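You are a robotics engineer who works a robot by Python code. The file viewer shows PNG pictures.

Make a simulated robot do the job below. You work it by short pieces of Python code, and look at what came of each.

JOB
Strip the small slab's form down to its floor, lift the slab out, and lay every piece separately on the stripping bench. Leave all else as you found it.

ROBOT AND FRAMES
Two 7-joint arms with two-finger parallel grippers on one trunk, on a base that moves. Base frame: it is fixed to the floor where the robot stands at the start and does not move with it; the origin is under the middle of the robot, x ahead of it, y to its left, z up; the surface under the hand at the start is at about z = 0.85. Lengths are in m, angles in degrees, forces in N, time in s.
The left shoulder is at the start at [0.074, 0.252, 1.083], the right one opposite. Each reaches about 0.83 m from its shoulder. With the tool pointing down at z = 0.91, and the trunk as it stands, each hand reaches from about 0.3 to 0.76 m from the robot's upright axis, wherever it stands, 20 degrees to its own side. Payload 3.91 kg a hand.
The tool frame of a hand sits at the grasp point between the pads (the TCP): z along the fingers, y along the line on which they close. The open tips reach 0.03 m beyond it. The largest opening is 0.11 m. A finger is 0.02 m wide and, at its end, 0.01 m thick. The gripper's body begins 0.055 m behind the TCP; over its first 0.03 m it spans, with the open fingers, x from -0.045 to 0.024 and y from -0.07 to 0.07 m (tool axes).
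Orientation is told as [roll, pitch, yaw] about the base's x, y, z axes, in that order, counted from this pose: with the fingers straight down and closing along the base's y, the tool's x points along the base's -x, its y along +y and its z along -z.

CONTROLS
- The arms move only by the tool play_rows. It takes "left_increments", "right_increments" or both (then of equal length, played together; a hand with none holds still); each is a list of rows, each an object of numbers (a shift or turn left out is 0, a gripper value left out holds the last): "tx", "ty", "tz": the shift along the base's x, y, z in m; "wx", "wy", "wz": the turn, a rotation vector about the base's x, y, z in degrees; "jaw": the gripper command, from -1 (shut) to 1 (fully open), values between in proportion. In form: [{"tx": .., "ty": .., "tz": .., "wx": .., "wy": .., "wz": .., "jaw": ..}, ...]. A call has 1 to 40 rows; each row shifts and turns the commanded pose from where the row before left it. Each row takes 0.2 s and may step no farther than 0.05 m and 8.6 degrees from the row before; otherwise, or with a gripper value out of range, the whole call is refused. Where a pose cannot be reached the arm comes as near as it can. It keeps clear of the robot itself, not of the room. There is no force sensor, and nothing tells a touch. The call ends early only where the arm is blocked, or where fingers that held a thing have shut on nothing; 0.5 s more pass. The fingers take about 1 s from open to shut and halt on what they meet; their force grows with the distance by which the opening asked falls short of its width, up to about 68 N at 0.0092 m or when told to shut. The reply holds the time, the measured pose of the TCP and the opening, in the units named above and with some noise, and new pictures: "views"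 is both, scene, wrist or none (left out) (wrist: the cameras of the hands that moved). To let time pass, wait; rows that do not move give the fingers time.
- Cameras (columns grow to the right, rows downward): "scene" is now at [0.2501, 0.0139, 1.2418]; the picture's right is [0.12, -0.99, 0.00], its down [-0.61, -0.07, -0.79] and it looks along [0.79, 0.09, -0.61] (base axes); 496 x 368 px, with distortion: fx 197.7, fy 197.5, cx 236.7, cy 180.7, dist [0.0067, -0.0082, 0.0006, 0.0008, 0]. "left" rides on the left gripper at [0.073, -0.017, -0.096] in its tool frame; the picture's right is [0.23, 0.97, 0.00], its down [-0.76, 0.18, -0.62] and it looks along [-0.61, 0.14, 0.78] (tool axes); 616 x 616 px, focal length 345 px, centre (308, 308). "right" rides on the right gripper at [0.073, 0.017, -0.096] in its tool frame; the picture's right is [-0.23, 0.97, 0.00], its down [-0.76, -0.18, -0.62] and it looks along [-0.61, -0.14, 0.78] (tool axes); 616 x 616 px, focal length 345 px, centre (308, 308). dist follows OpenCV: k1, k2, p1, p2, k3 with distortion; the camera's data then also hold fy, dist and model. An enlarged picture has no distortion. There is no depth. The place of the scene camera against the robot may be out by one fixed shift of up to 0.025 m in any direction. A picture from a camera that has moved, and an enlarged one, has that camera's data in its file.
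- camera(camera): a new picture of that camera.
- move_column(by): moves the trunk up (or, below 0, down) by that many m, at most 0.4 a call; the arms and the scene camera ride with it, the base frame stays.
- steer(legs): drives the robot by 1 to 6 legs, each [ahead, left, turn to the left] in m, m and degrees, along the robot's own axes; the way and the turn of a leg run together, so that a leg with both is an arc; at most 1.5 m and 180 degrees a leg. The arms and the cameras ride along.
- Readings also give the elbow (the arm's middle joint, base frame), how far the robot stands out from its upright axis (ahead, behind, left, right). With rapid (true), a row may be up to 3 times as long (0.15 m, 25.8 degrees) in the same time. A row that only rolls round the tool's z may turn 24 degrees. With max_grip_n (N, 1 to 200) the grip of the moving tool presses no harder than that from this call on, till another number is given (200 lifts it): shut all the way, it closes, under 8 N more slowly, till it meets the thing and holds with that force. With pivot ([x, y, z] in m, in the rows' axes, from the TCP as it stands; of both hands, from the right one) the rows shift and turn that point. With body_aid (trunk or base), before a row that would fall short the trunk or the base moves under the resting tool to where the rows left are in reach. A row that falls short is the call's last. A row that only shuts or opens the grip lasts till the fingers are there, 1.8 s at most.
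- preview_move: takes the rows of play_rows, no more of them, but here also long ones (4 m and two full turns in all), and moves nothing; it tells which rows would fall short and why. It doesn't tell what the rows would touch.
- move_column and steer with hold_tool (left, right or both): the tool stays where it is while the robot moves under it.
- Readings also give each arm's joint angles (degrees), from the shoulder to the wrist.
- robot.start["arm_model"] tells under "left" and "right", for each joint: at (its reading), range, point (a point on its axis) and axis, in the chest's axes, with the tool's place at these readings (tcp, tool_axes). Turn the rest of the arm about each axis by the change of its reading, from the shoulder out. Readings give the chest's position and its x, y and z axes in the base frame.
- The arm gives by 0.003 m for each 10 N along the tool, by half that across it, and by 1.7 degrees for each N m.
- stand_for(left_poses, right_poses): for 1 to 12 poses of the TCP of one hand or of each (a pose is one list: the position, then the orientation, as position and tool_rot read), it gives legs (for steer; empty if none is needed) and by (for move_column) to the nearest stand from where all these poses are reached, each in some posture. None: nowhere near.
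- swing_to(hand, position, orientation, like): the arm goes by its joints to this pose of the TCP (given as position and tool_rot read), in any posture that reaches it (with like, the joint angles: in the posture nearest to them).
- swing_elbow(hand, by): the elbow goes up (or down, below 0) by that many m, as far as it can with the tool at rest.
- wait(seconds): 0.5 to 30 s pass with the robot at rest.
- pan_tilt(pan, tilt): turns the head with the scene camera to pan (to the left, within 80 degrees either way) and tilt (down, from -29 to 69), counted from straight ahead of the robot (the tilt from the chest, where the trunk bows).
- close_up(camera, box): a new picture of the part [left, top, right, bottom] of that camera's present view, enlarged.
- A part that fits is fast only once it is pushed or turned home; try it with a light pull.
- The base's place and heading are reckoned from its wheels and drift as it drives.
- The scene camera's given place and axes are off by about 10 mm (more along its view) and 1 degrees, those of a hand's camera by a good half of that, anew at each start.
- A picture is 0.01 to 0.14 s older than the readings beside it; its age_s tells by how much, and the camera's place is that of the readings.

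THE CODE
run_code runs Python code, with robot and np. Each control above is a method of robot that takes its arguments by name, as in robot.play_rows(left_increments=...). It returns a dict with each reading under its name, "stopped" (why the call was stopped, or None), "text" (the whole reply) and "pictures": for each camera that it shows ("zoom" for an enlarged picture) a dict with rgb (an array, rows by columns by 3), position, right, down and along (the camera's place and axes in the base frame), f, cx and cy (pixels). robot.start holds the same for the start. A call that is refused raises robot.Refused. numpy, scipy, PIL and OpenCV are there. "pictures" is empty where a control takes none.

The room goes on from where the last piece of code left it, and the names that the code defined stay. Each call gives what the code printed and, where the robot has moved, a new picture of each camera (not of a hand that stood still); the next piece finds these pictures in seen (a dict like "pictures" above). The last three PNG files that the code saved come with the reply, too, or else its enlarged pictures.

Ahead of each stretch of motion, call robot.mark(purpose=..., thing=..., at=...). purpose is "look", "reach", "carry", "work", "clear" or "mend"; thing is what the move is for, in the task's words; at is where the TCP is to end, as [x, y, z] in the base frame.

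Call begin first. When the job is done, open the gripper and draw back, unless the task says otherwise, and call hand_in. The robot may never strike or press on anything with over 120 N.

Request:
begin()

```text
The code runs in /workdir/runs/start0.
clock: 0.0
left_position: [0.3441, 0.2618, 1.1308]
left_tool_rot: [0.0, 0.0, 0.1]
left_opening: 0.11
left_joint angles: [21.7, 131.7, 41.0, 123.1, 138.5, -86.9, 50.7]
left_elbow: [0.1321, 0.4854, 1.3129]
right_position: [0.4924, -0.0532, 1.0555]
right_tool_rot: [0.0, 0.0, 0.0]
right_opening: 0.1102
right_joint angles: [123.9, 15.8, -65.5, 91.5, -86.2, 115.2, -102.9]
right_elbow: [0.3978, -0.316, 1.1097]
trunk travel left (down, up): [-0.347, 0.167]
robot x, y, heading: [0.0011, -0.0056, -0.0]
stands out: [0.536, 0.307, 0.566, 0.389]
chest position: [0.057, 0.0002, 1.0937]
chest axes: [[0.858, 0.0, -0.5137], [0.0, 1.0, 0.0], [0.5137, 0.0, 0.858]]
head pan, tilt: [6.7, 37.7]
at 0 s; pictures: scene, right, left
```

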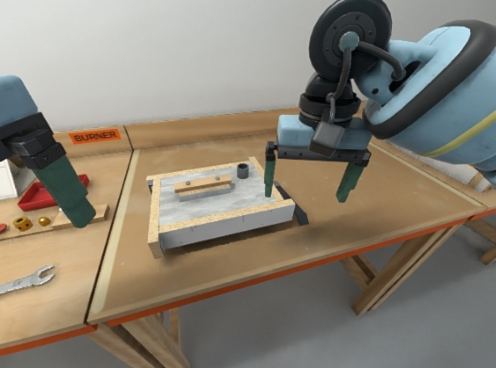

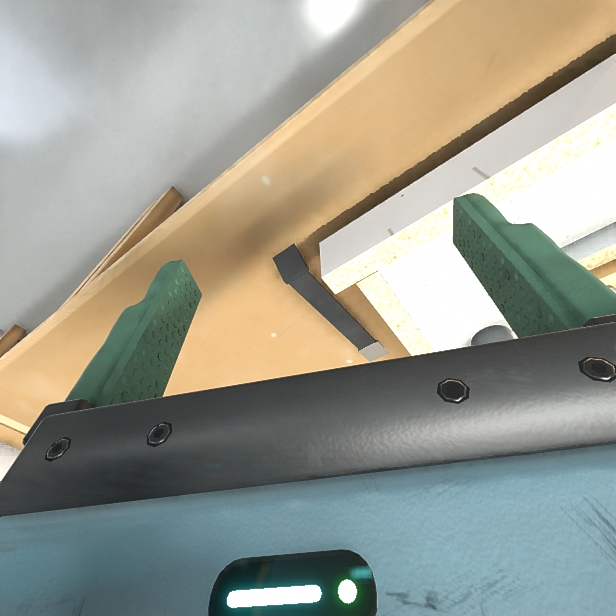

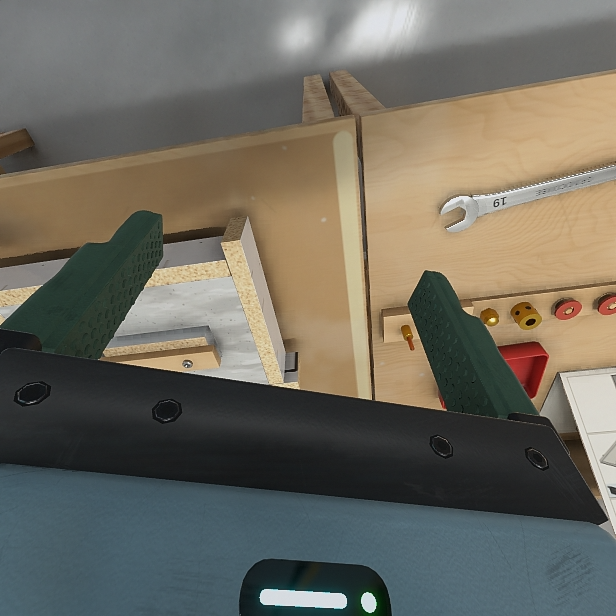

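```python
print(robot.start.keys())
print(robot.start['text'])
for k,v in robot.start['pictures'].items():
    print(k,{a:(b if a!='rgb' else b.shape) for a,b in v.items()})
print(robot.start['arm_model'])
r=robot.close_up(camera='scene',box=[130,130,330,280])
print(r['text'])
print({a:(b if a!='rgb' else b.shape) for a,b in r['pictures']['zoom'].items()})
```

```text
dict_keys(['stopped', 'text', 'clock', 'left_position', 'left_tool_rot', 'left_opening', 'left_joint angles', 'left_elbow', 'right_position', 'right_tool_rot', 'right_opening', 'right_joint angles', 'right_elbow', 'trunk travel left (down, up)', 'robot x, y, heading', 'stands out', 'chest position', 'chest axes', 'head pan, tilt', 'pictures', 'arm_model'])
clock: 0.0
left_position: [0.3441, 0.2618, 1.1308]
left_tool_rot: [0.0, 0.0, 0.1]
left_opening: 0.11
left_joint angles: [21.7, 131.7, 41.0, 123.1, 138.5, -86.9, 50.7]
left_elbow: [0.1321, 0.4854, 1.3129]
right_position: [0.4924, -0.0532, 1.0555]
right_tool_rot: [0.0, 0.0, 0.0]
right_opening: 0.1102
right_joint angles: [123.9, 15.8, -65.5, 91.5, -86.2, 115.2, -102.9]
right_elbow: [0.3978, -0.316, 1.1097]
trunk travel left (down, up): [-0.347, 0.167]
robot x, y, heading: [0.0011, -0.0056, -0.0]
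stands out: [0.536, 0.307, 0.566, 0.389]
chest position: [0.057, 0.0002, 1.0937]
chest axes: [[0.858, 0.0, -0.5137], [0.0, 1.0, 0.0], [0.5137, 0.0, 0.858]]
head pan, tilt: [6.7, 37.7]
scene {'position': array([0.2501, 0.0139, 1.2418]), 'right': array([ 0.117 , -0.9931,  0.    ]), 'down': array([-0.6071, -0.0715, -0.7914]), 'along': array([ 0.7859,  0.0926, -0.6113]), 'f': 197.7, 'cx': 236.7, 'cy': 180.7, 'fy': 197.5, 'dist': array([ 0.0067, -0.0082,  0.0006,  0.0008,  0.    ]), 'model': 'radial', 'age_s': 0.034, 'rgb': (368, 496, 3)}
right {'position': array([ 0.4185, -0.0356,  1.1518]), 'right': array([0.2282, 0.9736, 0.0015]), 'down': array([ 0.7615, -0.1794,  0.6229]), 'along': array([ 0.6068, -0.141 , -0.7823]), 'f': 345.4, 'cx': 308.0, 'cy': 308.0, 'age_s': 0.022, 'rgb': (616, 616, 3)}
left {'position': array([0.2713, 0.2457, 1.2244]), 'right': array([-2.282e-01,  9.736e-01, -6.000e-04]), 'down': array([0.7611, 0.1788, 0.6235]), 'along': array([ 0.6072,  0.1418, -0.7819]), 'f': 345.4, 'cx': 308.0, 'cy': 308.0, 'age_s': 0.026, 'rgb': (616, 616, 3)}
{'left': {'at': [21.75, 131.68, 40.96, 123.09, 138.53, -86.89, 50.74], 'range': [[-66.0, 170.0], [-23.0, 147.0], [-147.0, 147.0], [2.0, 144.0], [-164.0, 164.0], [-115.0, 115.0], [-172.0, 172.0]], 'point': [[0.02, 0.182, 0.0], [0.02, 0.252, 0.0], [-0.0046, 0.3266, 0.0617], [-0.0464, 0.4875, 0.2276], [0.012, 0.4231, 0.2825], [0.1311, 0.2617, 0.3406], [0.1593, 0.2617, 0.2934]], 'axis': [[0.0, -1.0, 0.0], [0.9288, 0.0, 0.3705], [0.2464, -0.7468, -0.6177], [0.8179, 0.5022, -0.2809], [-0.5702, 0.773, -0.2783], [-0.6641, -0.6331, -0.3978], [-0.5138, 0.0, 0.8579]], 'slides': [False, False, False, False, False, False, False], 'tcp': [0.2287, 0.2617, 0.1776], 'tool_axes': [[-0.8579, -0.0002, -0.5138], [-0.0002, 1.0, -0.0001], [0.5138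, 0.0, -0.8579]]}, 'right': {'at': [123.95, 15.85, -65.54, 91.46, -86.15, 115.16, -102.92], 'range': [[-66.0, 170.0], [-23.0, 147.0], [-147.0, 147.0], [2.0, 144.0], [-164.0, 164.0], [-115.0, 115.0], [-172.0, 172.0]], 'point': [[0.02, -0.182, 0.0], [0.02, -0.252, 0.0], [0.0997, -0.2793, 0.0536], [0.2848, -0.3166, 0.1933], [0.3043, -0.2374, 0.2558], [0.2948, -0.0531, 0.3537], [0.3231, -0.0531, 0.3065]], 'axis': [[0.0, -1.0, 0.0], [0.5584, 0.0, -0.8295], [0.798, -0.2731, 0.5372], [-0.6021, -0.3984, 0.6919], [-0.0453, 0.8823, 0.4685], [-0.8357, 0.2234, -0.5017], [0.5146, -0.0002, -0.8574]], 'slides': [False, False, False, False, False, False, False], 'tcp': [0.3926, -0.0531, 0.1908], 'tool_axes': [[-0.8574, -0.0002, -0.5146], [0.0, 1.0, -0.0002], [0.5146, -0.0002, -0.8574]]}}
2.46 times; it has an f, cx and cy of its own
{'position': array([0.2501, 0.0139, 1.2418]), 'right': array([ 0.117 , -0.9931,  0.    ]), 'down': array([-0.6071, -0.0715, -0.7914]), 'along': array([ 0.7859,  0.0926, -0.6113]), 'f': 486.4, 'cx': 264.7, 'cy': 124.7, 'age_s': 0.034, 'rgb': (369, 496, 3)}
at 0 s; pictures: 002_zoom.png
```

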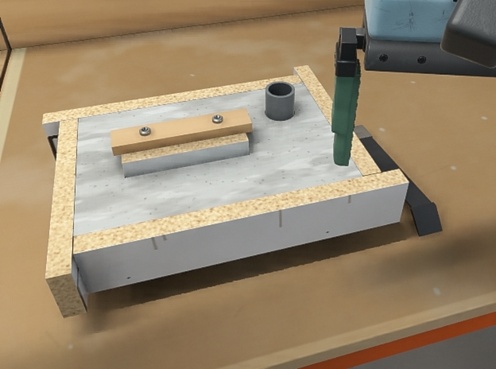

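```python
from PIL import Image
Z={}
def zoom(cam,box,name,scale=2):
    r=robot.close_up(camera=cam,box=box)
    p=r['pictures']['zoom']
    Z[name]=p
    im=Image.fromarray(p['rgb'])
    im=im.resize((int(im.width*scale),int(im.height*scale)),Image.LANCZOS)
    im.save(name+'.png')
    print(name,r['text'],p['rgb'].shape)
    return p
zoom('scene',[140,160,230,265],'a')
zoom('scene',[225,145,320,235],'b')
zoom('scene',[165,160,250,215],'c')
```

```text
a 3.51 times; it has an f, cx and cy of its own (369, 496, 3)
b 4.10 times; it has an f, cx and cy of its own (369, 496, 3)
c 5.84 times; it has an f, cx and cy of its own (369, 496, 3)
at 0 s; pictures: a.png, b.png, c.png
```

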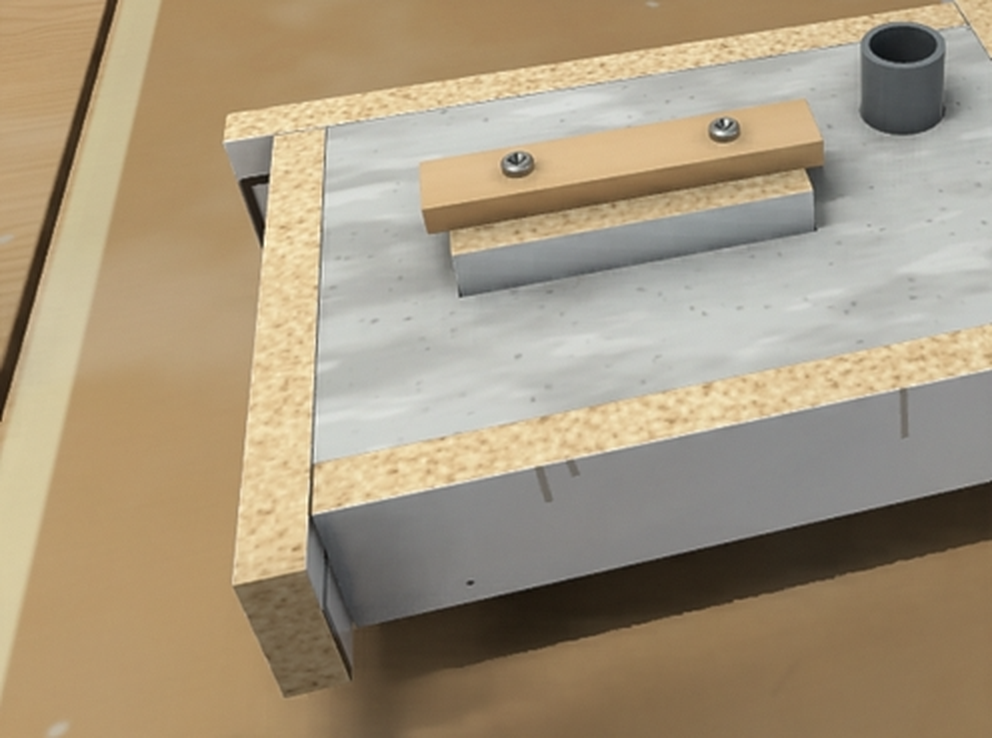

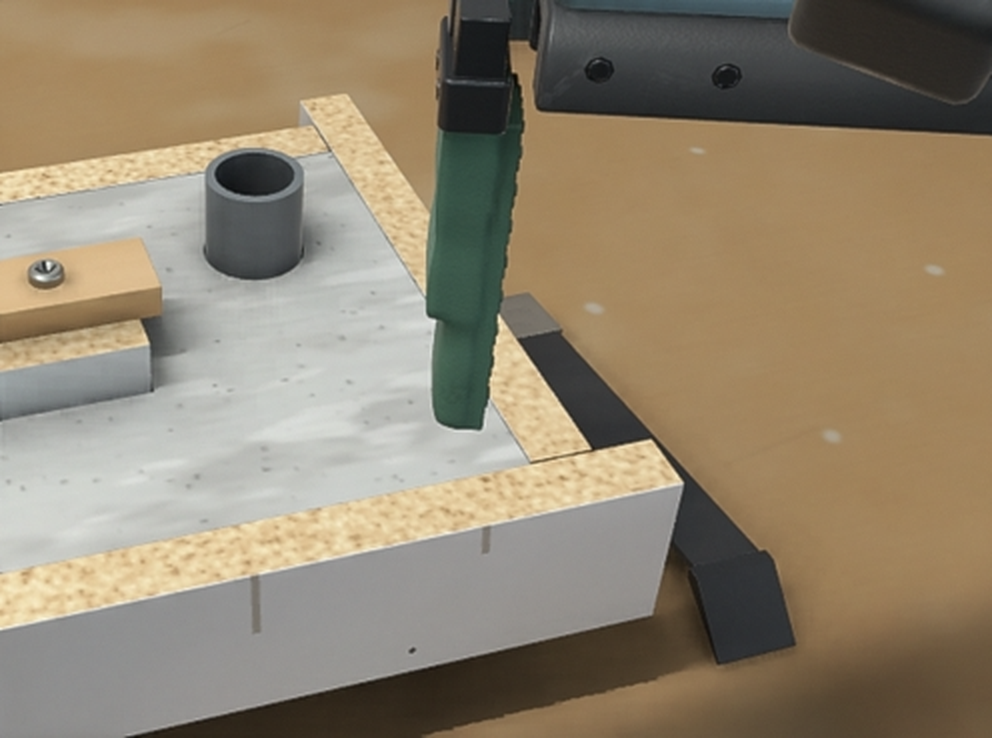

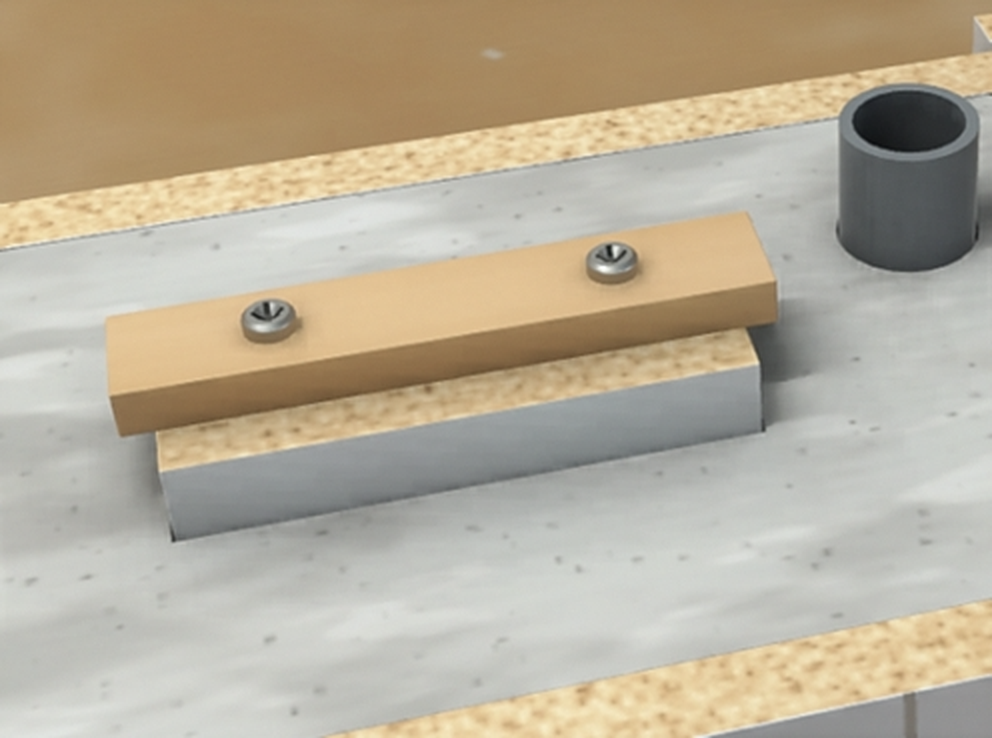

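```python
zoom('left',[150,190,350,390],'d',1.5)
zoom('right',[250,200,450,400],'e',1.5)
zoom('right',[380,30,616,266],'f',1.5)
```

```text
d 3.08 times; it has an f, cx and cy of its own (616, 616, 3)
e 3.08 times; it has an f, cx and cy of its own (616, 616, 3)
f 2.61 times; it has an f, cx and cy of its own (616, 616, 3)
at 0 s; pictures: d.png, e.png, f.png
```

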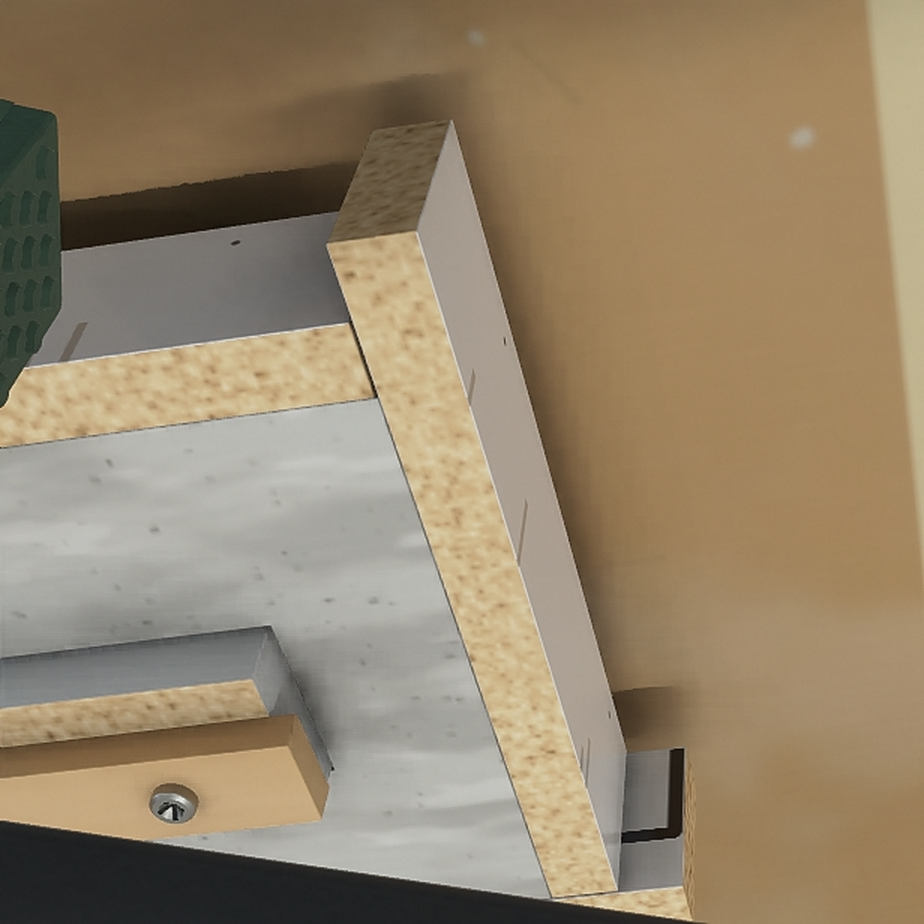

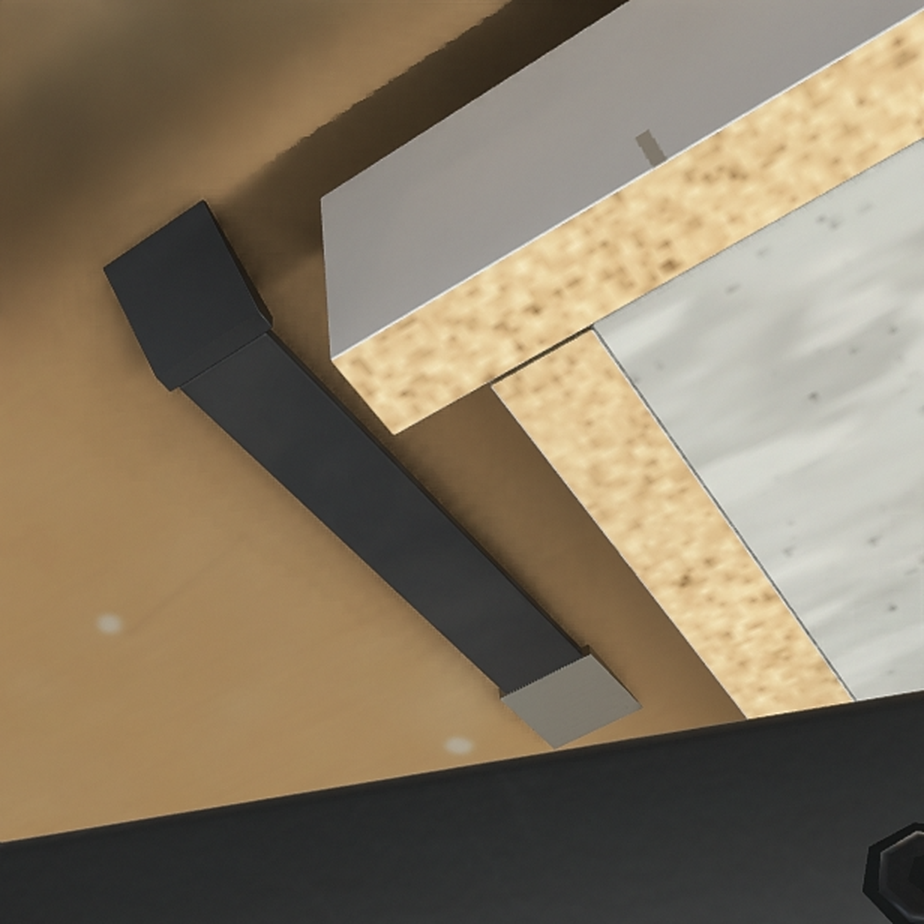

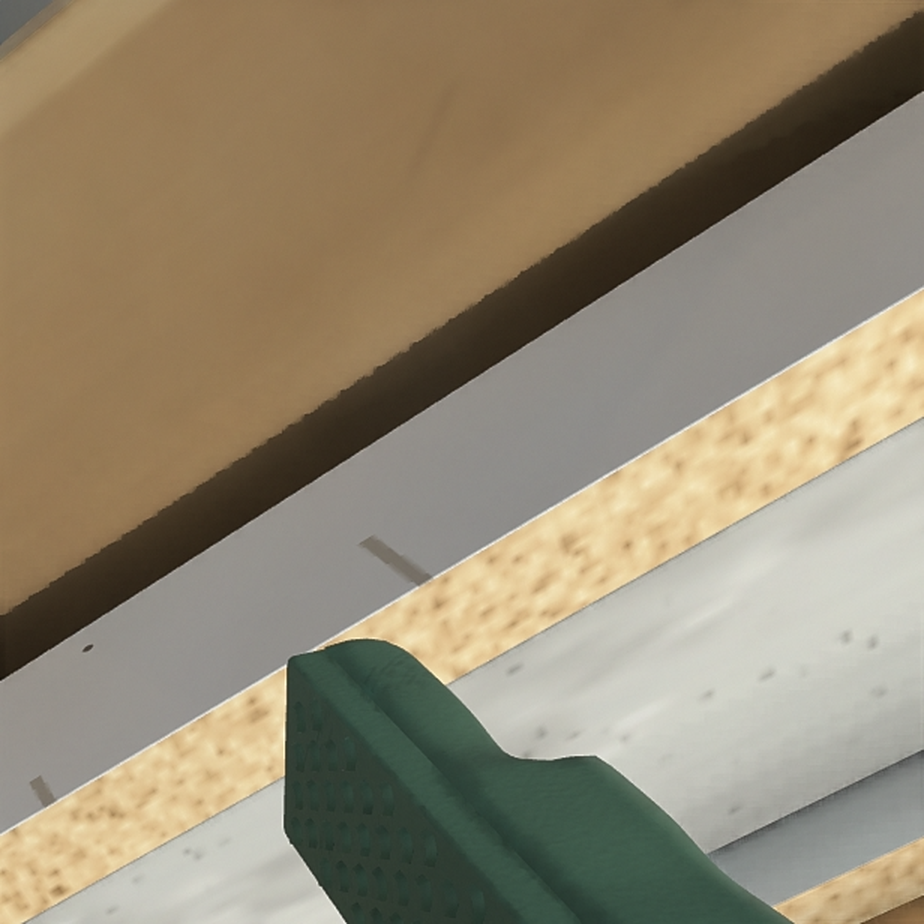

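```python
import cv2
from scipy.spatial.transform import Rotation as R
np.set_printoptions(precision=4,suppress=True)
def ray(p,u,v,s=1):
    # u,v in coordinates of image scaled by s
    u=(u+0.5)/s-0.5; v=(v+0.5)/s-0.5
    if 'dist' in p and p.get('dist') is not None:
        K=np.array([[p['f'],0,p['cx']],[0,p.get('fy',p['f']),p['cy']],[0,0,1]])
        x,y=cv2.undistortPoints(np.array([[[u,v]]],float),K,np.array(p['dist']))[0,0]
    else:
        x=(u-p['cx'])/p['f']; y=(v-p['cy'])/p['f']
    d=np.array(p['along'])+x*np.array(p['right'])+y*np.array(p['down'])
    return np.array(p['position']),d/np.linalg.norm(d)
def onz(p,u,v,z,s=1):
    o,d=ray(p,u,v,s); return o+d*(z-o[2])/d[2]
def tri(rays):
    A=np.zeros((3,3));b=np.zeros(3)
    for o,d in rays:
        M=np.eye(3)-np.outer(d,d);A+=M;b+=M@o
    x=np.linalg.solve(A,b)
    return x,[round(float(np.linalg.norm(np.cross(x-o,d))),4) for o,d in rays]
def proj(p,X,s=1):
    d=np.array(X)-p['position']; z=d@p['along']
    x=d@p['right']/z;y=d@p['down']/z
    if p.get('dist') is not None:
        k1,k2,p1,p2,k3=p['dist'];r2=x*x+y*y;q=1+k1*r2+k2*r2*r2
        x,y=x*q+2*p1*x*y+p2*(r2+2*x*x),y*q+p1*(r2+2*y*y)+2*p2*x*y
    return np.array([(x*p['f']+p['cx']+0.5)*s-0.5,(y*p.get('fy',p['f'])+p['cy']+0.5)*s-0.5])
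print('left wall near end top outer',tri([ray(Z['a'],233,585,2),ray(Z['d'],416,232,1.5)]))
print('left wall near end top inner',tri([ray(Z['a'],306,571,2),ray(Z['d'],327,244,1.5)]))
print('left wall near end bot outer',tri([ray(Z['a'],284,697,2),ray(Z['d'],452,120,1.5)]))
print('left wall near end bot inner',tri([ray(Z['a'],351,682,2),ray(Z['d'],372,130,1.5)]))
print('slab near left corner',tri([ray(Z['a'],314,464,2),ray(Z['d'],375,398,1.5)]))
print('slab far left corner',tri([ray(Z['a'],327,128,2),ray(Z['d'],553,897,1.5)]))
print('left wall far outer corner',tri([ray(Z['a'],274,135,2),ray(Z['d'],617,890,1.5)]))
print('far wall left end inner top',tri([ray(Z['a'],224,142,2),ray(Z['d'],683,886,1.5)]))
print('screw L',tri([ray(Z['a'],517,160,2),ray(Z['d'],173,808,1.5)]))
print('block near left bottom',tri([ray(Z['a'],461,296,2),ray(Z['d'],271,627,1.5)]))
print('block near left top',tri([ray(Z['a'],453,255,2),ray(Z['d'],252,680,1.5)]))
print('cleat near left top',tri([ray(Z['a'],423,209,2),ray(Z['d'],289,747,1.5)]))
print('cleat far left top',tri([ray(Z['a'],420,163,2),ray(Z['d'],321,820,1.5)]))
print('pin',tri([ray(Z['a'],470,582,2),ray(Z['d'],236,242,1.5)]))
print('near wall right end top outer',tri([ray(Z['b'],683,483,2),ray(Z['e'],332,358,1.5)]))
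print('near wall right end top inner',tri([ray(Z['b'],652,439,2),ray(Z['e'],394,434,1.5)]))
print('near wall right end bot outer',tri([ray(Z['b'],653,614,2),ray(Z['e'],321,199,1.5)]))
print('slab near right',tri([ray(Z['b'],531,462,2),ray(Z['e'],594,328,1.5)]))
print('bar tip far R',tri([ray(Z['b'],529,293,2),ray(Z['e'],555,748,1.5)]))
print('bar near tip R',tri([ray(Z['b'],795,645,2),ray(Z['e'],104,269,1.5)]))
print('bar near tip L',tri([ray(Z['b'],718,663,2),ray(Z['e'],204,201,1.5)]))
print('bar knee R',tri([ray(Z['b'],768,551,2),ray(Z['e'],171,390,1.5)]))
```

```text
left wall near end top outer (array([0.4549, 0.215 , 0.9055]), [0.0056, 0.0056])
left wall near end top inner (array([0.4614, 0.1961, 0.9066]), [0.0052, 0.0052])
left wall near end bot outer (array([0.4538, 0.215 , 0.8494]), [0.0062, 0.0062])
left wall near end bot inner (array([0.4601, 0.196 , 0.851 ]), [0.0061, 0.0061])
slab near left corner (array([0.4996, 0.2105, 0.9058]), [0.0043, 0.0043])
slab far left corner (array([0.6738, 0.2824, 0.901 ]), [0.0006, 0.0006])
left wall far outer corner (array([0.6661, 0.3014, 0.9012]), [0.0009, 0.0009])
far wall left end inner top (array([0.6627, 0.3218, 0.8985]), [0.0009, 0.0009])
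screw L (array([0.6097, 0.1756, 0.9434]), [0.0015, 0.0015])
block near left bottom (array([0.5762, 0.1906, 0.9072]), [0.0027, 0.0027])
block near left top (array([0.5771, 0.1902, 0.926 ]), [0.0022, 0.0022])
cleat near left top (array([0.5879, 0.2026, 0.9364]), [0.0018, 0.0018])
cleat far left top (array([0.6126, 0.2127, 0.9369]), [0.0011, 0.0011])
pin (array([0.4916, 0.1669, 0.8629]), [0.0054, 0.0054])
near wall right end top outer (array([ 0.5222, -0.0569,  0.9892]), [0.0053, 0.0053])
near wall right end top inner (array([ 0.5316, -0.0509,  0.9935]), [0.005, 0.005])
near wall right end bot outer (array([ 0.5259, -0.0582,  0.9416]), [0.0057, 0.0057])
slab near right (array([ 0.5228, -0.0246,  0.9919]), [0.0044, 0.0044])
bar tip far R (array([ 0.6411, -0.0357,  0.9495]), [0.0031, 0.0031])
bar near tip R (array([ 0.5496, -0.1021,  0.9069]), [0.0063, 0.0063])
bar near tip L (array([ 0.5383, -0.0805,  0.9109]), [0.006, 0.006])
bar knee R (array([ 0.5617, -0.0922,  0.9296]), [0.0065, 0.0065])
at 0 s; pictures: none, as the robot has not moved
```

```python
zoom('scene',[255,140,375,230],'g')
zoom('scene',[20,150,140,240],'h')
zoom('scene',[330,90,496,260],'i')
for n,X in [('g',[0.4924,-0.0532+0.055,1.0255]),('g',[0.4924,-0.0532-0.055,1.0255]),('h',[0.3441,0.2618-0.055,1.1008])]:
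    print(proj(Z[n],X,2))
S0=robot.start['pictures']
for X in [[0.4924,-0.0532+0.055,1.0255],[0.4924,-0.0532-0.055,1.0255]]: print(proj(S0['right'],X))
for X in [[0.3441,0.2618+0.055,1.1008],[0.3441,0.2618-0.055,1.1008]]: print(proj(S0['left'],X))
```

```text
g 4.10 times; it has an f, cx and cy of its own (369, 496, 3)
h 4.07 times; it has an f, cx and cy of its own (369, 496, 3)
i 2.13 times; it has an f, cx and cy of its own (369, 496, 3)
[ 59.83   459.5513]
[634.7548 504.576 ]
[145.2278 621.1029]
[440.513  235.3449]
[186.7743 286.9618]
[428.5674 287.5321]
[169.1268 234.9751]
at 0 s; pictures: g.png, h.png, i.png
```

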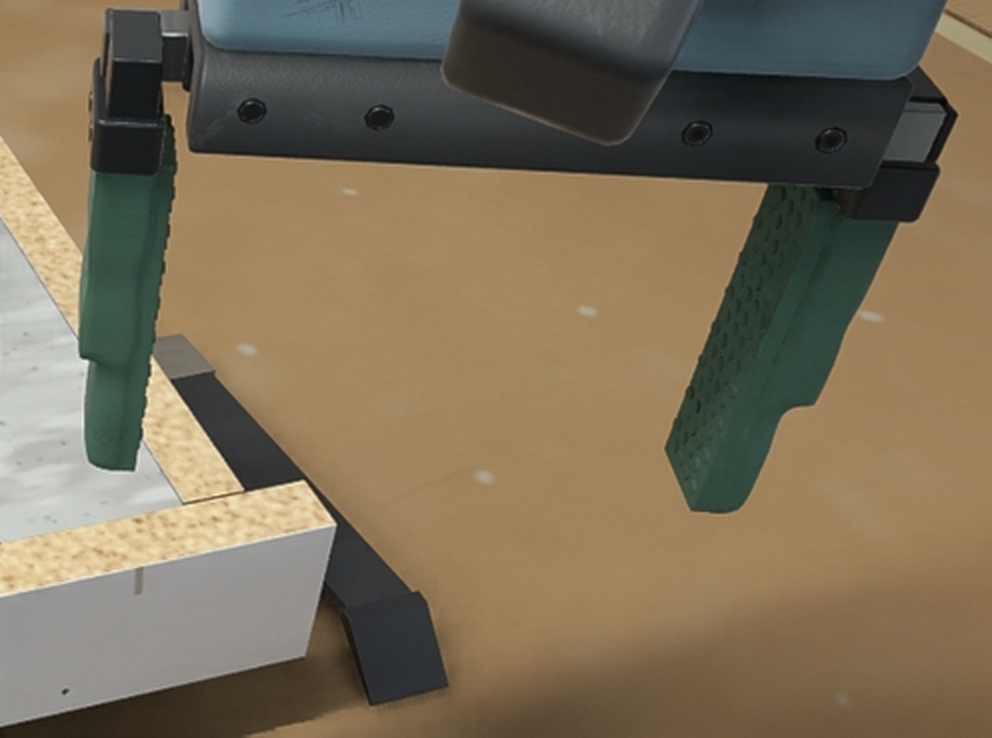

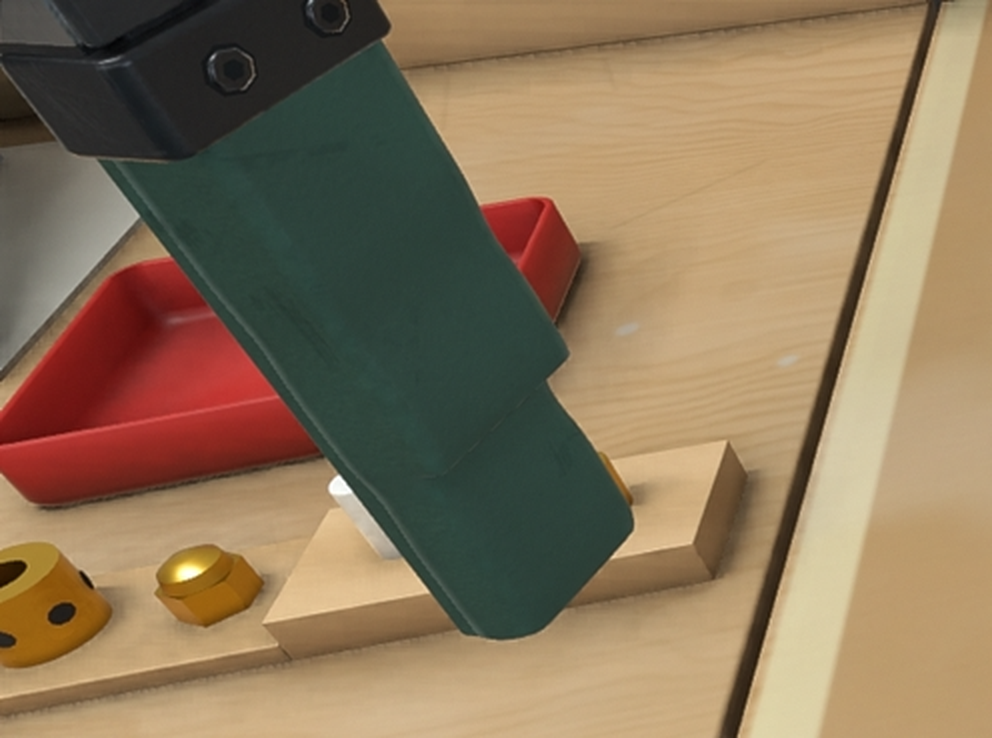

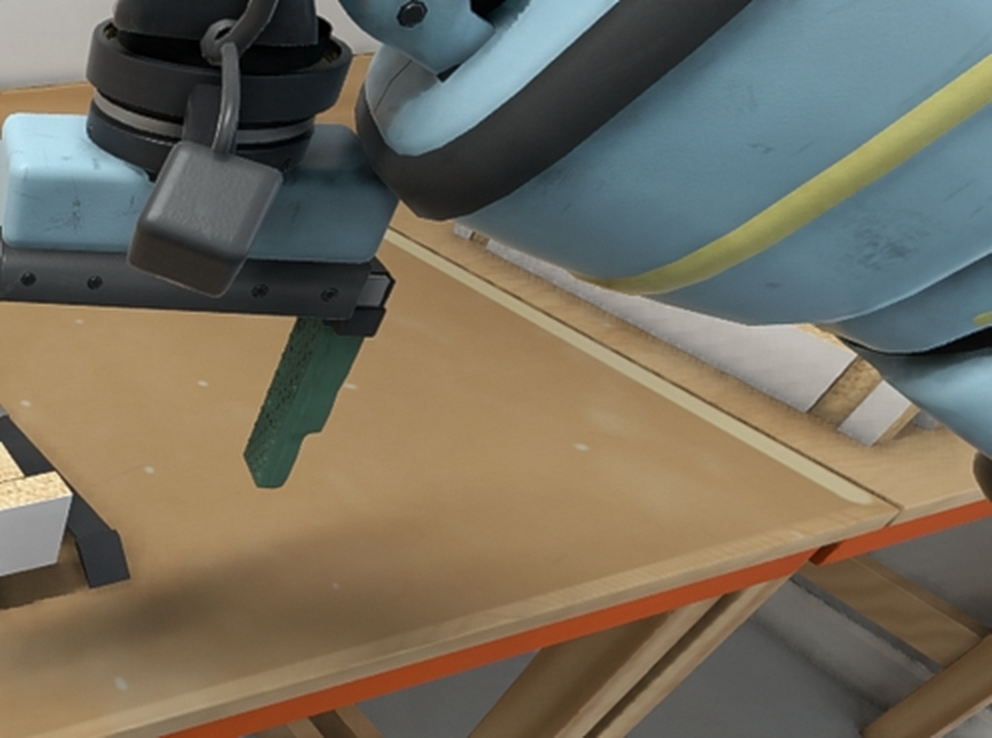

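```python
robot.mark(purpose='look',thing='stripping bench and the neighbouring form',at=[0.4924,-0.0532,1.0555])
r=robot.pan_tilt(pan=-45,tilt=30)
P_right=r['pictures']['scene']
print(r['text'])
Image.fromarray(P_right['rgb']).resize((992,736),Image.LANCZOS).save('pr.png')
```

```text
clock: 1.6
left_position: [0.3441, 0.2618, 1.1308]
left_tool_rot: [0.0, 0.0, 0.1]
left_opening: 0.11
left_joint angles: [21.7, 131.7, 41.0, 123.1, 138.5, -86.9, 50.7]
left_elbow: [0.1321, 0.4854, 1.3129]
right_position: [0.4924, -0.0532, 1.0555]
right_tool_rot: [0.0, 0.0, 0.0]
right_opening: 0.1102
right_joint angles: [123.9, 15.9, -65.5, 91.5, -86.2, 115.2, -102.9]
right_elbow: [0.3978, -0.316, 1.1097]
trunk travel left (down, up): [-0.347, 0.167]
robot x, y, heading: [0.0011, -0.0056, -0.0]
stands out: [0.536, 0.307, 0.566, 0.389]
chest position: [0.057, 0.0002, 1.0937]
chest axes: [[0.858, 0.0, -0.5137], [0.0, 1.0, 0.0], [0.5137, 0.0, 0.858]]
head pan, tilt: [-45.1, 30.0]
at 2 s; pictures: scene, pr.png
```

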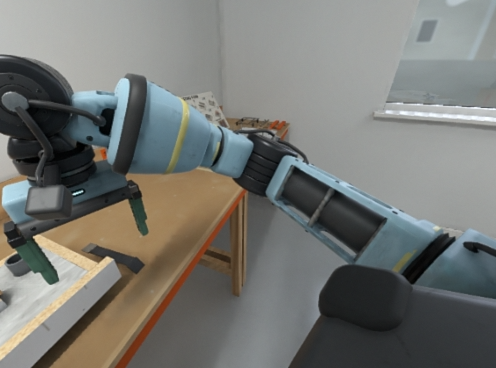

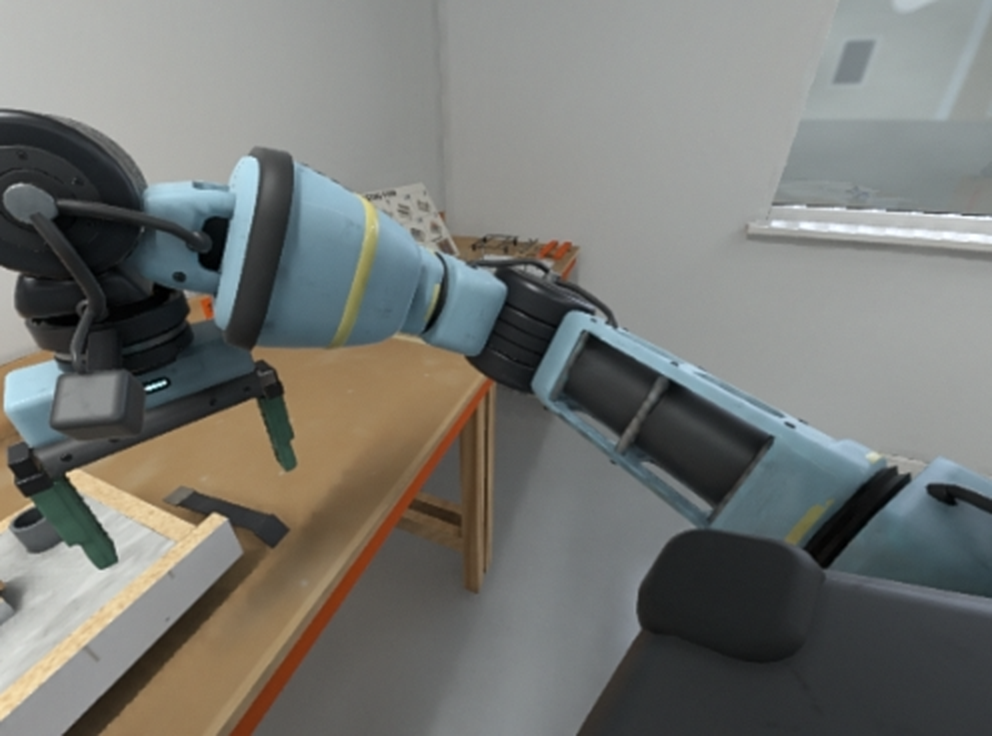

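```python
zoom('scene',[170,80,300,160],'j')
zoom('scene',[0,170,160,300],'k')
print({a:b for a,b in Z['k'].items() if a!='rgb'})
zoom('left',[330,60,616,420],'l',1.5)
```

```text
j 3.82 times; it has an f, cx and cy of its own (369, 496, 3)
k 2.79 times; it has an f, cx and cy of its own (369, 496, 3)
{'position': array([ 0.221 , -0.0886,  1.258 ]), 'right': array([-0.7081, -0.7061,  0.    ]), 'down': array([-0.3535,  0.3545, -0.8657]), 'along': array([ 0.6113, -0.613 , -0.5006]), 'f': 551.3, 'cx': 691.0, 'cy': 30.6, 'age_s': 0.041}
l 1.71 times; it has an f, cx and cy of its own (616, 616, 3)
at 2 s; pictures: j.png, k.png, l.png
```

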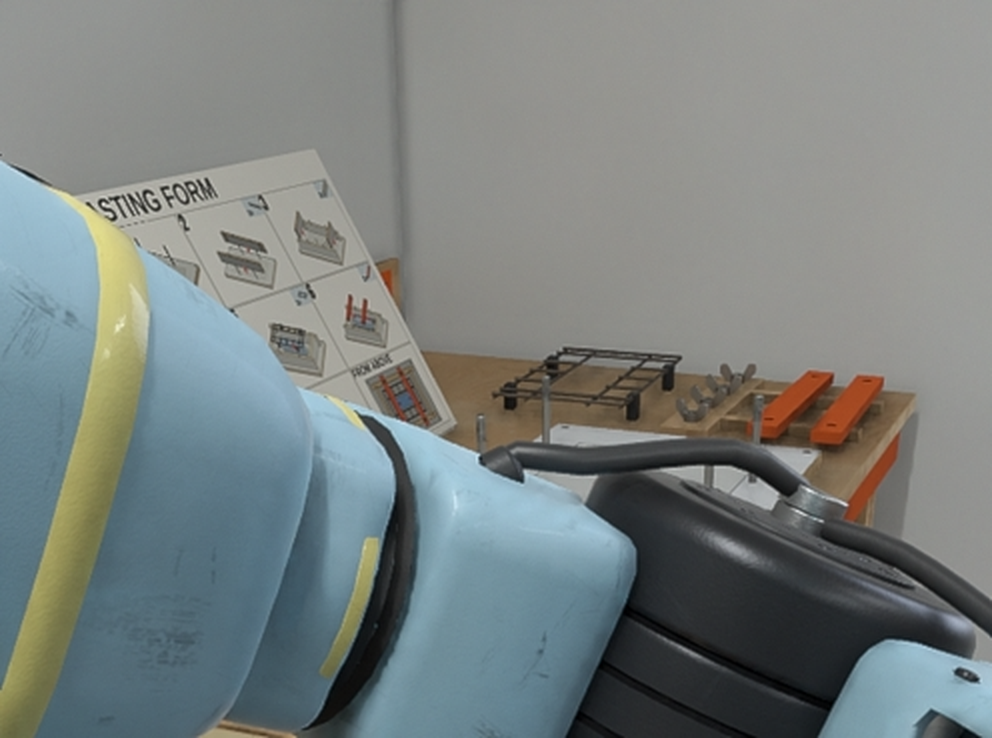

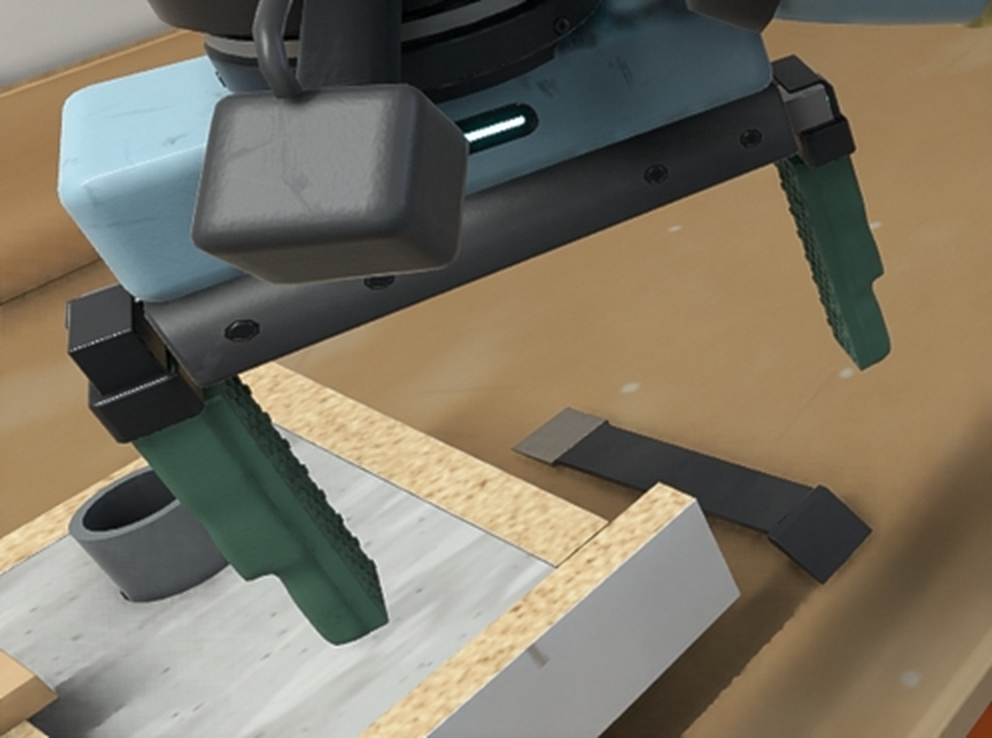

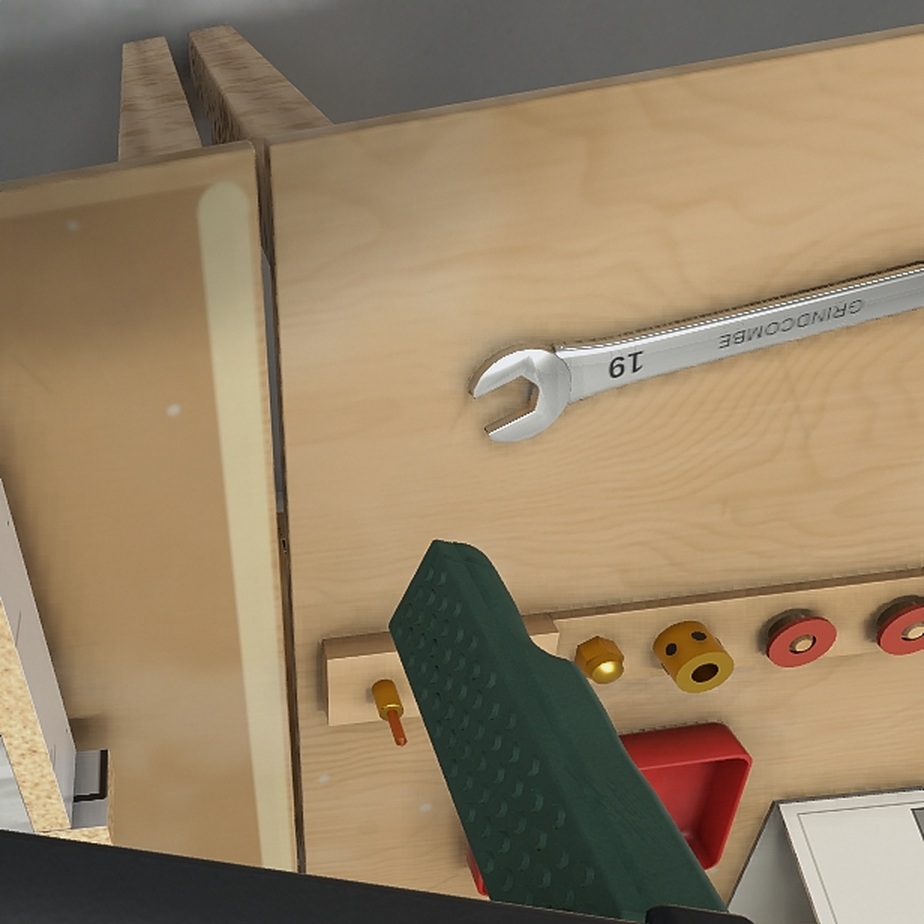

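```python
from scipy.optimize import least_squares
Z['S0']=S0['scene'];Z['L0']=S0['left'];Z['R0']=S0['right']
CAM={**{k:'scene' for k in ['a','b','c','g','h','i','j','k','S0']},**{k:'left' for k in ['d','l','L0']},**{k:'right' for k in ['e','f','R0']}}
SC={**{k:2 for k in 'abcghijk'},**{k:1.5 for k in 'defl'},'S0':1,'L0':1,'R0':1}
def corr(p,cam,P):
    A=np.array([p['right'],p['down'],p['along']]).T
    q=dict(p)
    t=np.array([P[cam+'_t%d'%i] for i in range(3)]);w=np.array([P[cam+'_w%d'%i] for i in range(3)])
    q['position']=np.array(p['position'])+A@t
    if cam=='scene': q['position']=q['position']+np.array([P['s_b%d'%i] for i in range(3)])
    B=A@R.from_rotvec(w).as_matrix()
    q['right'],q['down'],q['along']=B.T
    return q
prior={}
for cam,st,sw in [('scene',0.01,1.0),('left',0.004,0.5),('right',0.004,0.5)]:
    for i in range(3):
        prior[cam+'_t%d'%i]=(0,st);prior[cam+'_w%d'%i]=(0,np.radians(sw))
for i in range(3): prior['s_b%d'%i]=(0,0.012)
prior.update(dict(cx=(0.63,1),cy=(0.11,1),yaw=(0.38,1),a=(0.095,1),b=(0.14,1),t=(0.018,0.01),e=(0.02,0.02),zt=(0.91,1),zb=(0.86,1),zs=(0.85,0.01),fw=(0.009,0.002),fl=(0.03,0.001)))
def F(P,u,v,z):
    c,s=np.cos(P['yaw']),np.sin(P['yaw'])
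    return np.array([P['cx']+c*u-s*v,P['cy']+s*u+c*v,z])
# u: away from the robot, v: to the left
pts={
 'Lne_to':lambda P:F(P,-P['a']-P['t']-P['e'],P['b']+P['t'],P['zt']),
 'Lne_ti':lambda P:F(P,-P['a']-P['t']-P['e'],P['b'],P['zt']),
 'Lne_bo':lambda P:F(P,-P['a']-P['t']-P['e'],P['b']+P['t'],P['zb']),
 'Lne_bi':lambda P:F(P,-P['a']-P['t']-P['e'],P['b'],P['zb']),
 'sNL':lambda P:F(P,-P['a'],P['b'],P['zt']),
 'sFL':lambda P:F(P,P['a'],P['b'],P['zt']),
 'sNR':lambda P:F(P,-P['a'],-P['b'],P['zt']),
 'sFR':lambda P:F(P,P['a'],-P['b'],P['zt']),
 'Lf_to':lambda P:F(P,P['a'],P['b']+P['t'],P['zt']),
 'Fl_ti':lambda P:F(P,P['a'],P['b']+P['t']+P['e'],P['zt']),
 'Fl_to':lambda P:F(P,P['a']+P['t'],P['b']+P['t']+P['e'],P['zt']),
 'Nr_to':lambda P:F(P,-P['a']-P['t'],-P['b']-P['t']-P['e'],P['zt']),
 'Nr_ti':lambda P:F(P,-P['a'],-P['b']-P['t']-P['e'],P['zt']),
 'Nr_bo':lambda P:F(P,-P['a']-P['t'],-P['b']-P['t']-P['e'],P['zb']),
 'Rn_to':lambda P:F(P,-P['a'],-P['b']-P['t'],P['zt']),
 'Rf_ti':lambda P:F(P,P['a']+P['t']+P['e'],-P['b'],P['zt']),
 'Rf_to':lambda P:F(P,P['a']+P['t']+P['e'],-P['b']-P['t'],P['zt']),
}
for h,T in [('r',[0.4924,-0.0532,1.0555]),('l',[0.3441,0.2618,1.1308])]:
    for sn,sy in [('L',1),('R',-1)]:
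        for xn,sx in [('n',-1),('f',1)]:
            pts[h+sn+xn]=(lambda P,T=T,sy=sy,sx=sx:np.array(T)+[sx*P['fw'],sy*0.0555,-P['fl']])
def free(name,x0,onbench=False):
    for i in range(2 if onbench else 3): prior[name+'%d'%i]=(x0[i],1)
    pts[name]=(lambda P:np.array([P[name+'0'],P[name+'1'],P['zs'] if onbench else P[name+'2']]))
obs=[('Lne_to','a',233,585),('Lne_to','d',416,232),('Lne_ti','a',306,571),('Lne_ti','d',327,244),('Lne_bo','a',284,697),('Lne_bo','d',452,120),('Lne_bi','a',351,682),('Lne_bi','d',372,130),
('sNL','a',313,464),('sNL','d',376,398),('sFL','a',327,128),('sFL','d',553,897),('Lf_to','a',274,135),('Lf_to','d',617,890),('Fl_ti','a',224,142),('Fl_ti','d',683,886),('Fl_to','a',227,114),
('Nr_to','b',683,483),('Nr_to','e',332,358),('Nr_to','k',696,499),('Nr_ti','b',652,439),('Nr_ti','e',394,434),('Nr_ti','k',660,482),('Nr_bo','b',653,614),('Nr_bo','e',321,199),('Nr_bo','k',740,594),
('sNR','b',531,462),('sNR','e',594,327),('sNR','k',557,567),('Rn_to','b',592,451),('Rn_to','e',491,384),('Rn_to','k',609,523),('sFR','b',332,152),('Rf_ti','b',301,101),('Rf_to','b',346,94),
('rRf','g',666,449),('rRn','g',692,511),('rLn','g',135,470),('rLn','k',388,621),('rLf','k',374,562),('rRn','k',863,370),
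('rLn','f',289,657),('rLf','f',284,830),('rRn','R0',183,260),('rRf','R0',201,294),('lLn','l',434,541),('lLf','l',389,625),('lRn','d',57,113),('lRf','d',61,303)]
for n,x0,ob,bench in [
 ('screwL',[.61,.17,.94],[('a',517,158),('d',173,810)],0),
 ('blkNLb',[.57,.19,.91],[('a',461,296),('d',271,627)],0),
 ('blkNLt',[.57,.19,.92],[('a',453,255),('d',252,680)],0),
 ('clNLt',[.58,.2,.93],[('a',423,209),('d',289,747)],0),
 ('clFLt',[.61,.2,.93],[('a',420,163),('d',321,820)],0),
 ('barFR',[.7,-.1,.85],[('b',529,293),('e',555,748),('k',569,407)],0),
 ('barNR',[.6,-.1,.85],[('b',795,645),('e',104,269),('k',872,531)],0),
 ('barNL',[.6,-.1,.85],[('b',718,663),('e',204,201),('k',824,583)],0),
 ('sp1',[.7,-.1,.85],[('b',593,308),('e',459,745),('k',630,387)],1),
 ('sp2',[.7,-.1,.85],[('b',832,436),('e',109,624),('k',846,373)],1),
 ('sp3',[.6,.4,.85],[('h',788,361),('l',324,778)],1),
 ('sp4',[.6,.4,.85],[('h',627,329),('l',426,807)],1),
 ('wb1',[.6,.4,.86],[('h',694,545),('l',326,660)],0),
 ('wb2',[.6,.4,.86],[('h',728,440),('l',329,725)],0),
 ]:
    free(n,x0,bench); obs+=[(n,)+o for o in ob]
def solve(verbose=True):
    global P
    keys=list(prior)
    def res(x,full=False):
        P=dict(zip(keys,x)); cs={k:corr(Z[k],CAM[k],P) for k in {o[1] for o in obs}}
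        r=[(proj(cs[k],pts[n](P),SC[k])-[u,v])/2.0 for n,k,u,v in obs]
        if full: return r
        return np.concatenate(r+[[(P[k]-prior[k][0])/prior[k][1] for k in keys]])
    s=least_squares(res,[prior[k][0] for k in keys],loss='soft_l1',x_scale='jac')
    P=dict(zip(keys,s.x)); sd=np.sqrt(np.diag(np.linalg.inv(s.jac.T@s.jac)))
    if verbose:
        for k,d in zip(keys,sd): print(k,round(P[k],4),'+-',round(d,4),end='; ')
        print()
    for o,r in zip(obs,res(s.x,True)):
        if np.linalg.norm(r)>1.5: print(o,r*2)
solve()
```

```text
scene_t0 0.0005 +- 0.0018; scene_w0 0.0048 +- 0.0026; scene_t1 0.0065 +- 0.0079; scene_w1 -0.0038 +- 0.0023; scene_t2 -0.0278 +- 0.0053; scene_w2 0.0053 +- 0.0016; left_t0 0.0033 +- 0.0007; left_w0 0.0038 +- 0.003; left_t1 0.0009 +- 0.0008; left_w1 0.0059 +- 0.0039; left_t2 -0.0051 +- 0.0009; left_w2 -0.0009 +- 0.0019; right_t0 -0.0035 +- 0.0007; right_w0 -0.0066 +- 0.0039; right_t1 0.0037 +- 0.0009; right_w1 -0.0011 +- 0.0028; right_t2 0.0025 +- 0.001; right_w2 0.0056 +- 0.0038; s_b0 0.0032 +- 0.0011; s_b1 0.019 +- 0.0018; s_b2 -0.0007 +- 0.0094; cx 0.5976 +- 0.0012; cy 0.1312 +- 0.0006; yaw 0.3881 +- 0.0022; a 0.0848 +- 0.0005; b 0.1299 +- 0.0004; t 0.0188 +- 0.0002; e 0.0186 +- 0.0003; zt 0.9376 +- 0.0013; zb 0.8837 +- 0.0015; zs 0.8493 +- 0.0029; fw 0.0094 +- 0.0001; fl 0.0302 +- 0.001; screwL0 0.5755 +- 0.0017; screwL1 0.1866 +- 0.0008; screwL2 0.9703 +- 0.0017; blkNLb0 0.5427 +- 0.0016; blkNLb1 0.2004 +- 0.0009; blkNLb2 0.9371 +- 0.0018; blkNLt0 0.5435 +- 0.0015; blkNLt1 0.2 +- 0.0008; blkNLt2 0.9549 +- 0.0017; clNLt0 0.5527 +- 0.0016; clNLt1 0.2114 +- 0.0008; clNLt2 0.9654 +- 0.0017; clFLt0 0.5751 +- 0.0018; clFLt1 0.2207 +- 0.0009; clFLt2 0.9664 +- 0.0017; barFR0 0.7667 +- 0.0068; barFR1 -0.0389 +- 0.0009; barFR2 0.8485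 +- 0.0052; barNR0 0.589 +- 0.0022; barNR1 -0.1155 +- 0.0009; barNR2 0.8487 +- 0.0029; barNL0 0.5778 +- 0.002; barNL1 -0.09 +- 0.0007; barNL2 0.8496 +- 0.0028; sp10 0.7584 +- 0.0041; sp11 -0.0644 +- 0.001; sp20 0.6907 +- 0.0033; sp21 -0.1455 +- 0.0014; sp30 0.6428 +- 0.0035; sp31 0.4615 +- 0.0033; sp40 0.6535 +- 0.0038; sp41 0.5359 +- 0.004; wb10 0.5384 +- 0.0028; wb11 0.4198 +- 0.0031; wb12 0.866 +- 0.0033; wb20 0.5841 +- 0.0034; wb21 0.4389 +- 0.0035; wb22 0.8663 +- 0.0036; 
('rLf', 'k', 374, 562) [2.716  7.3074]
at 2 s; pictures: none, as the robot has not moved
```

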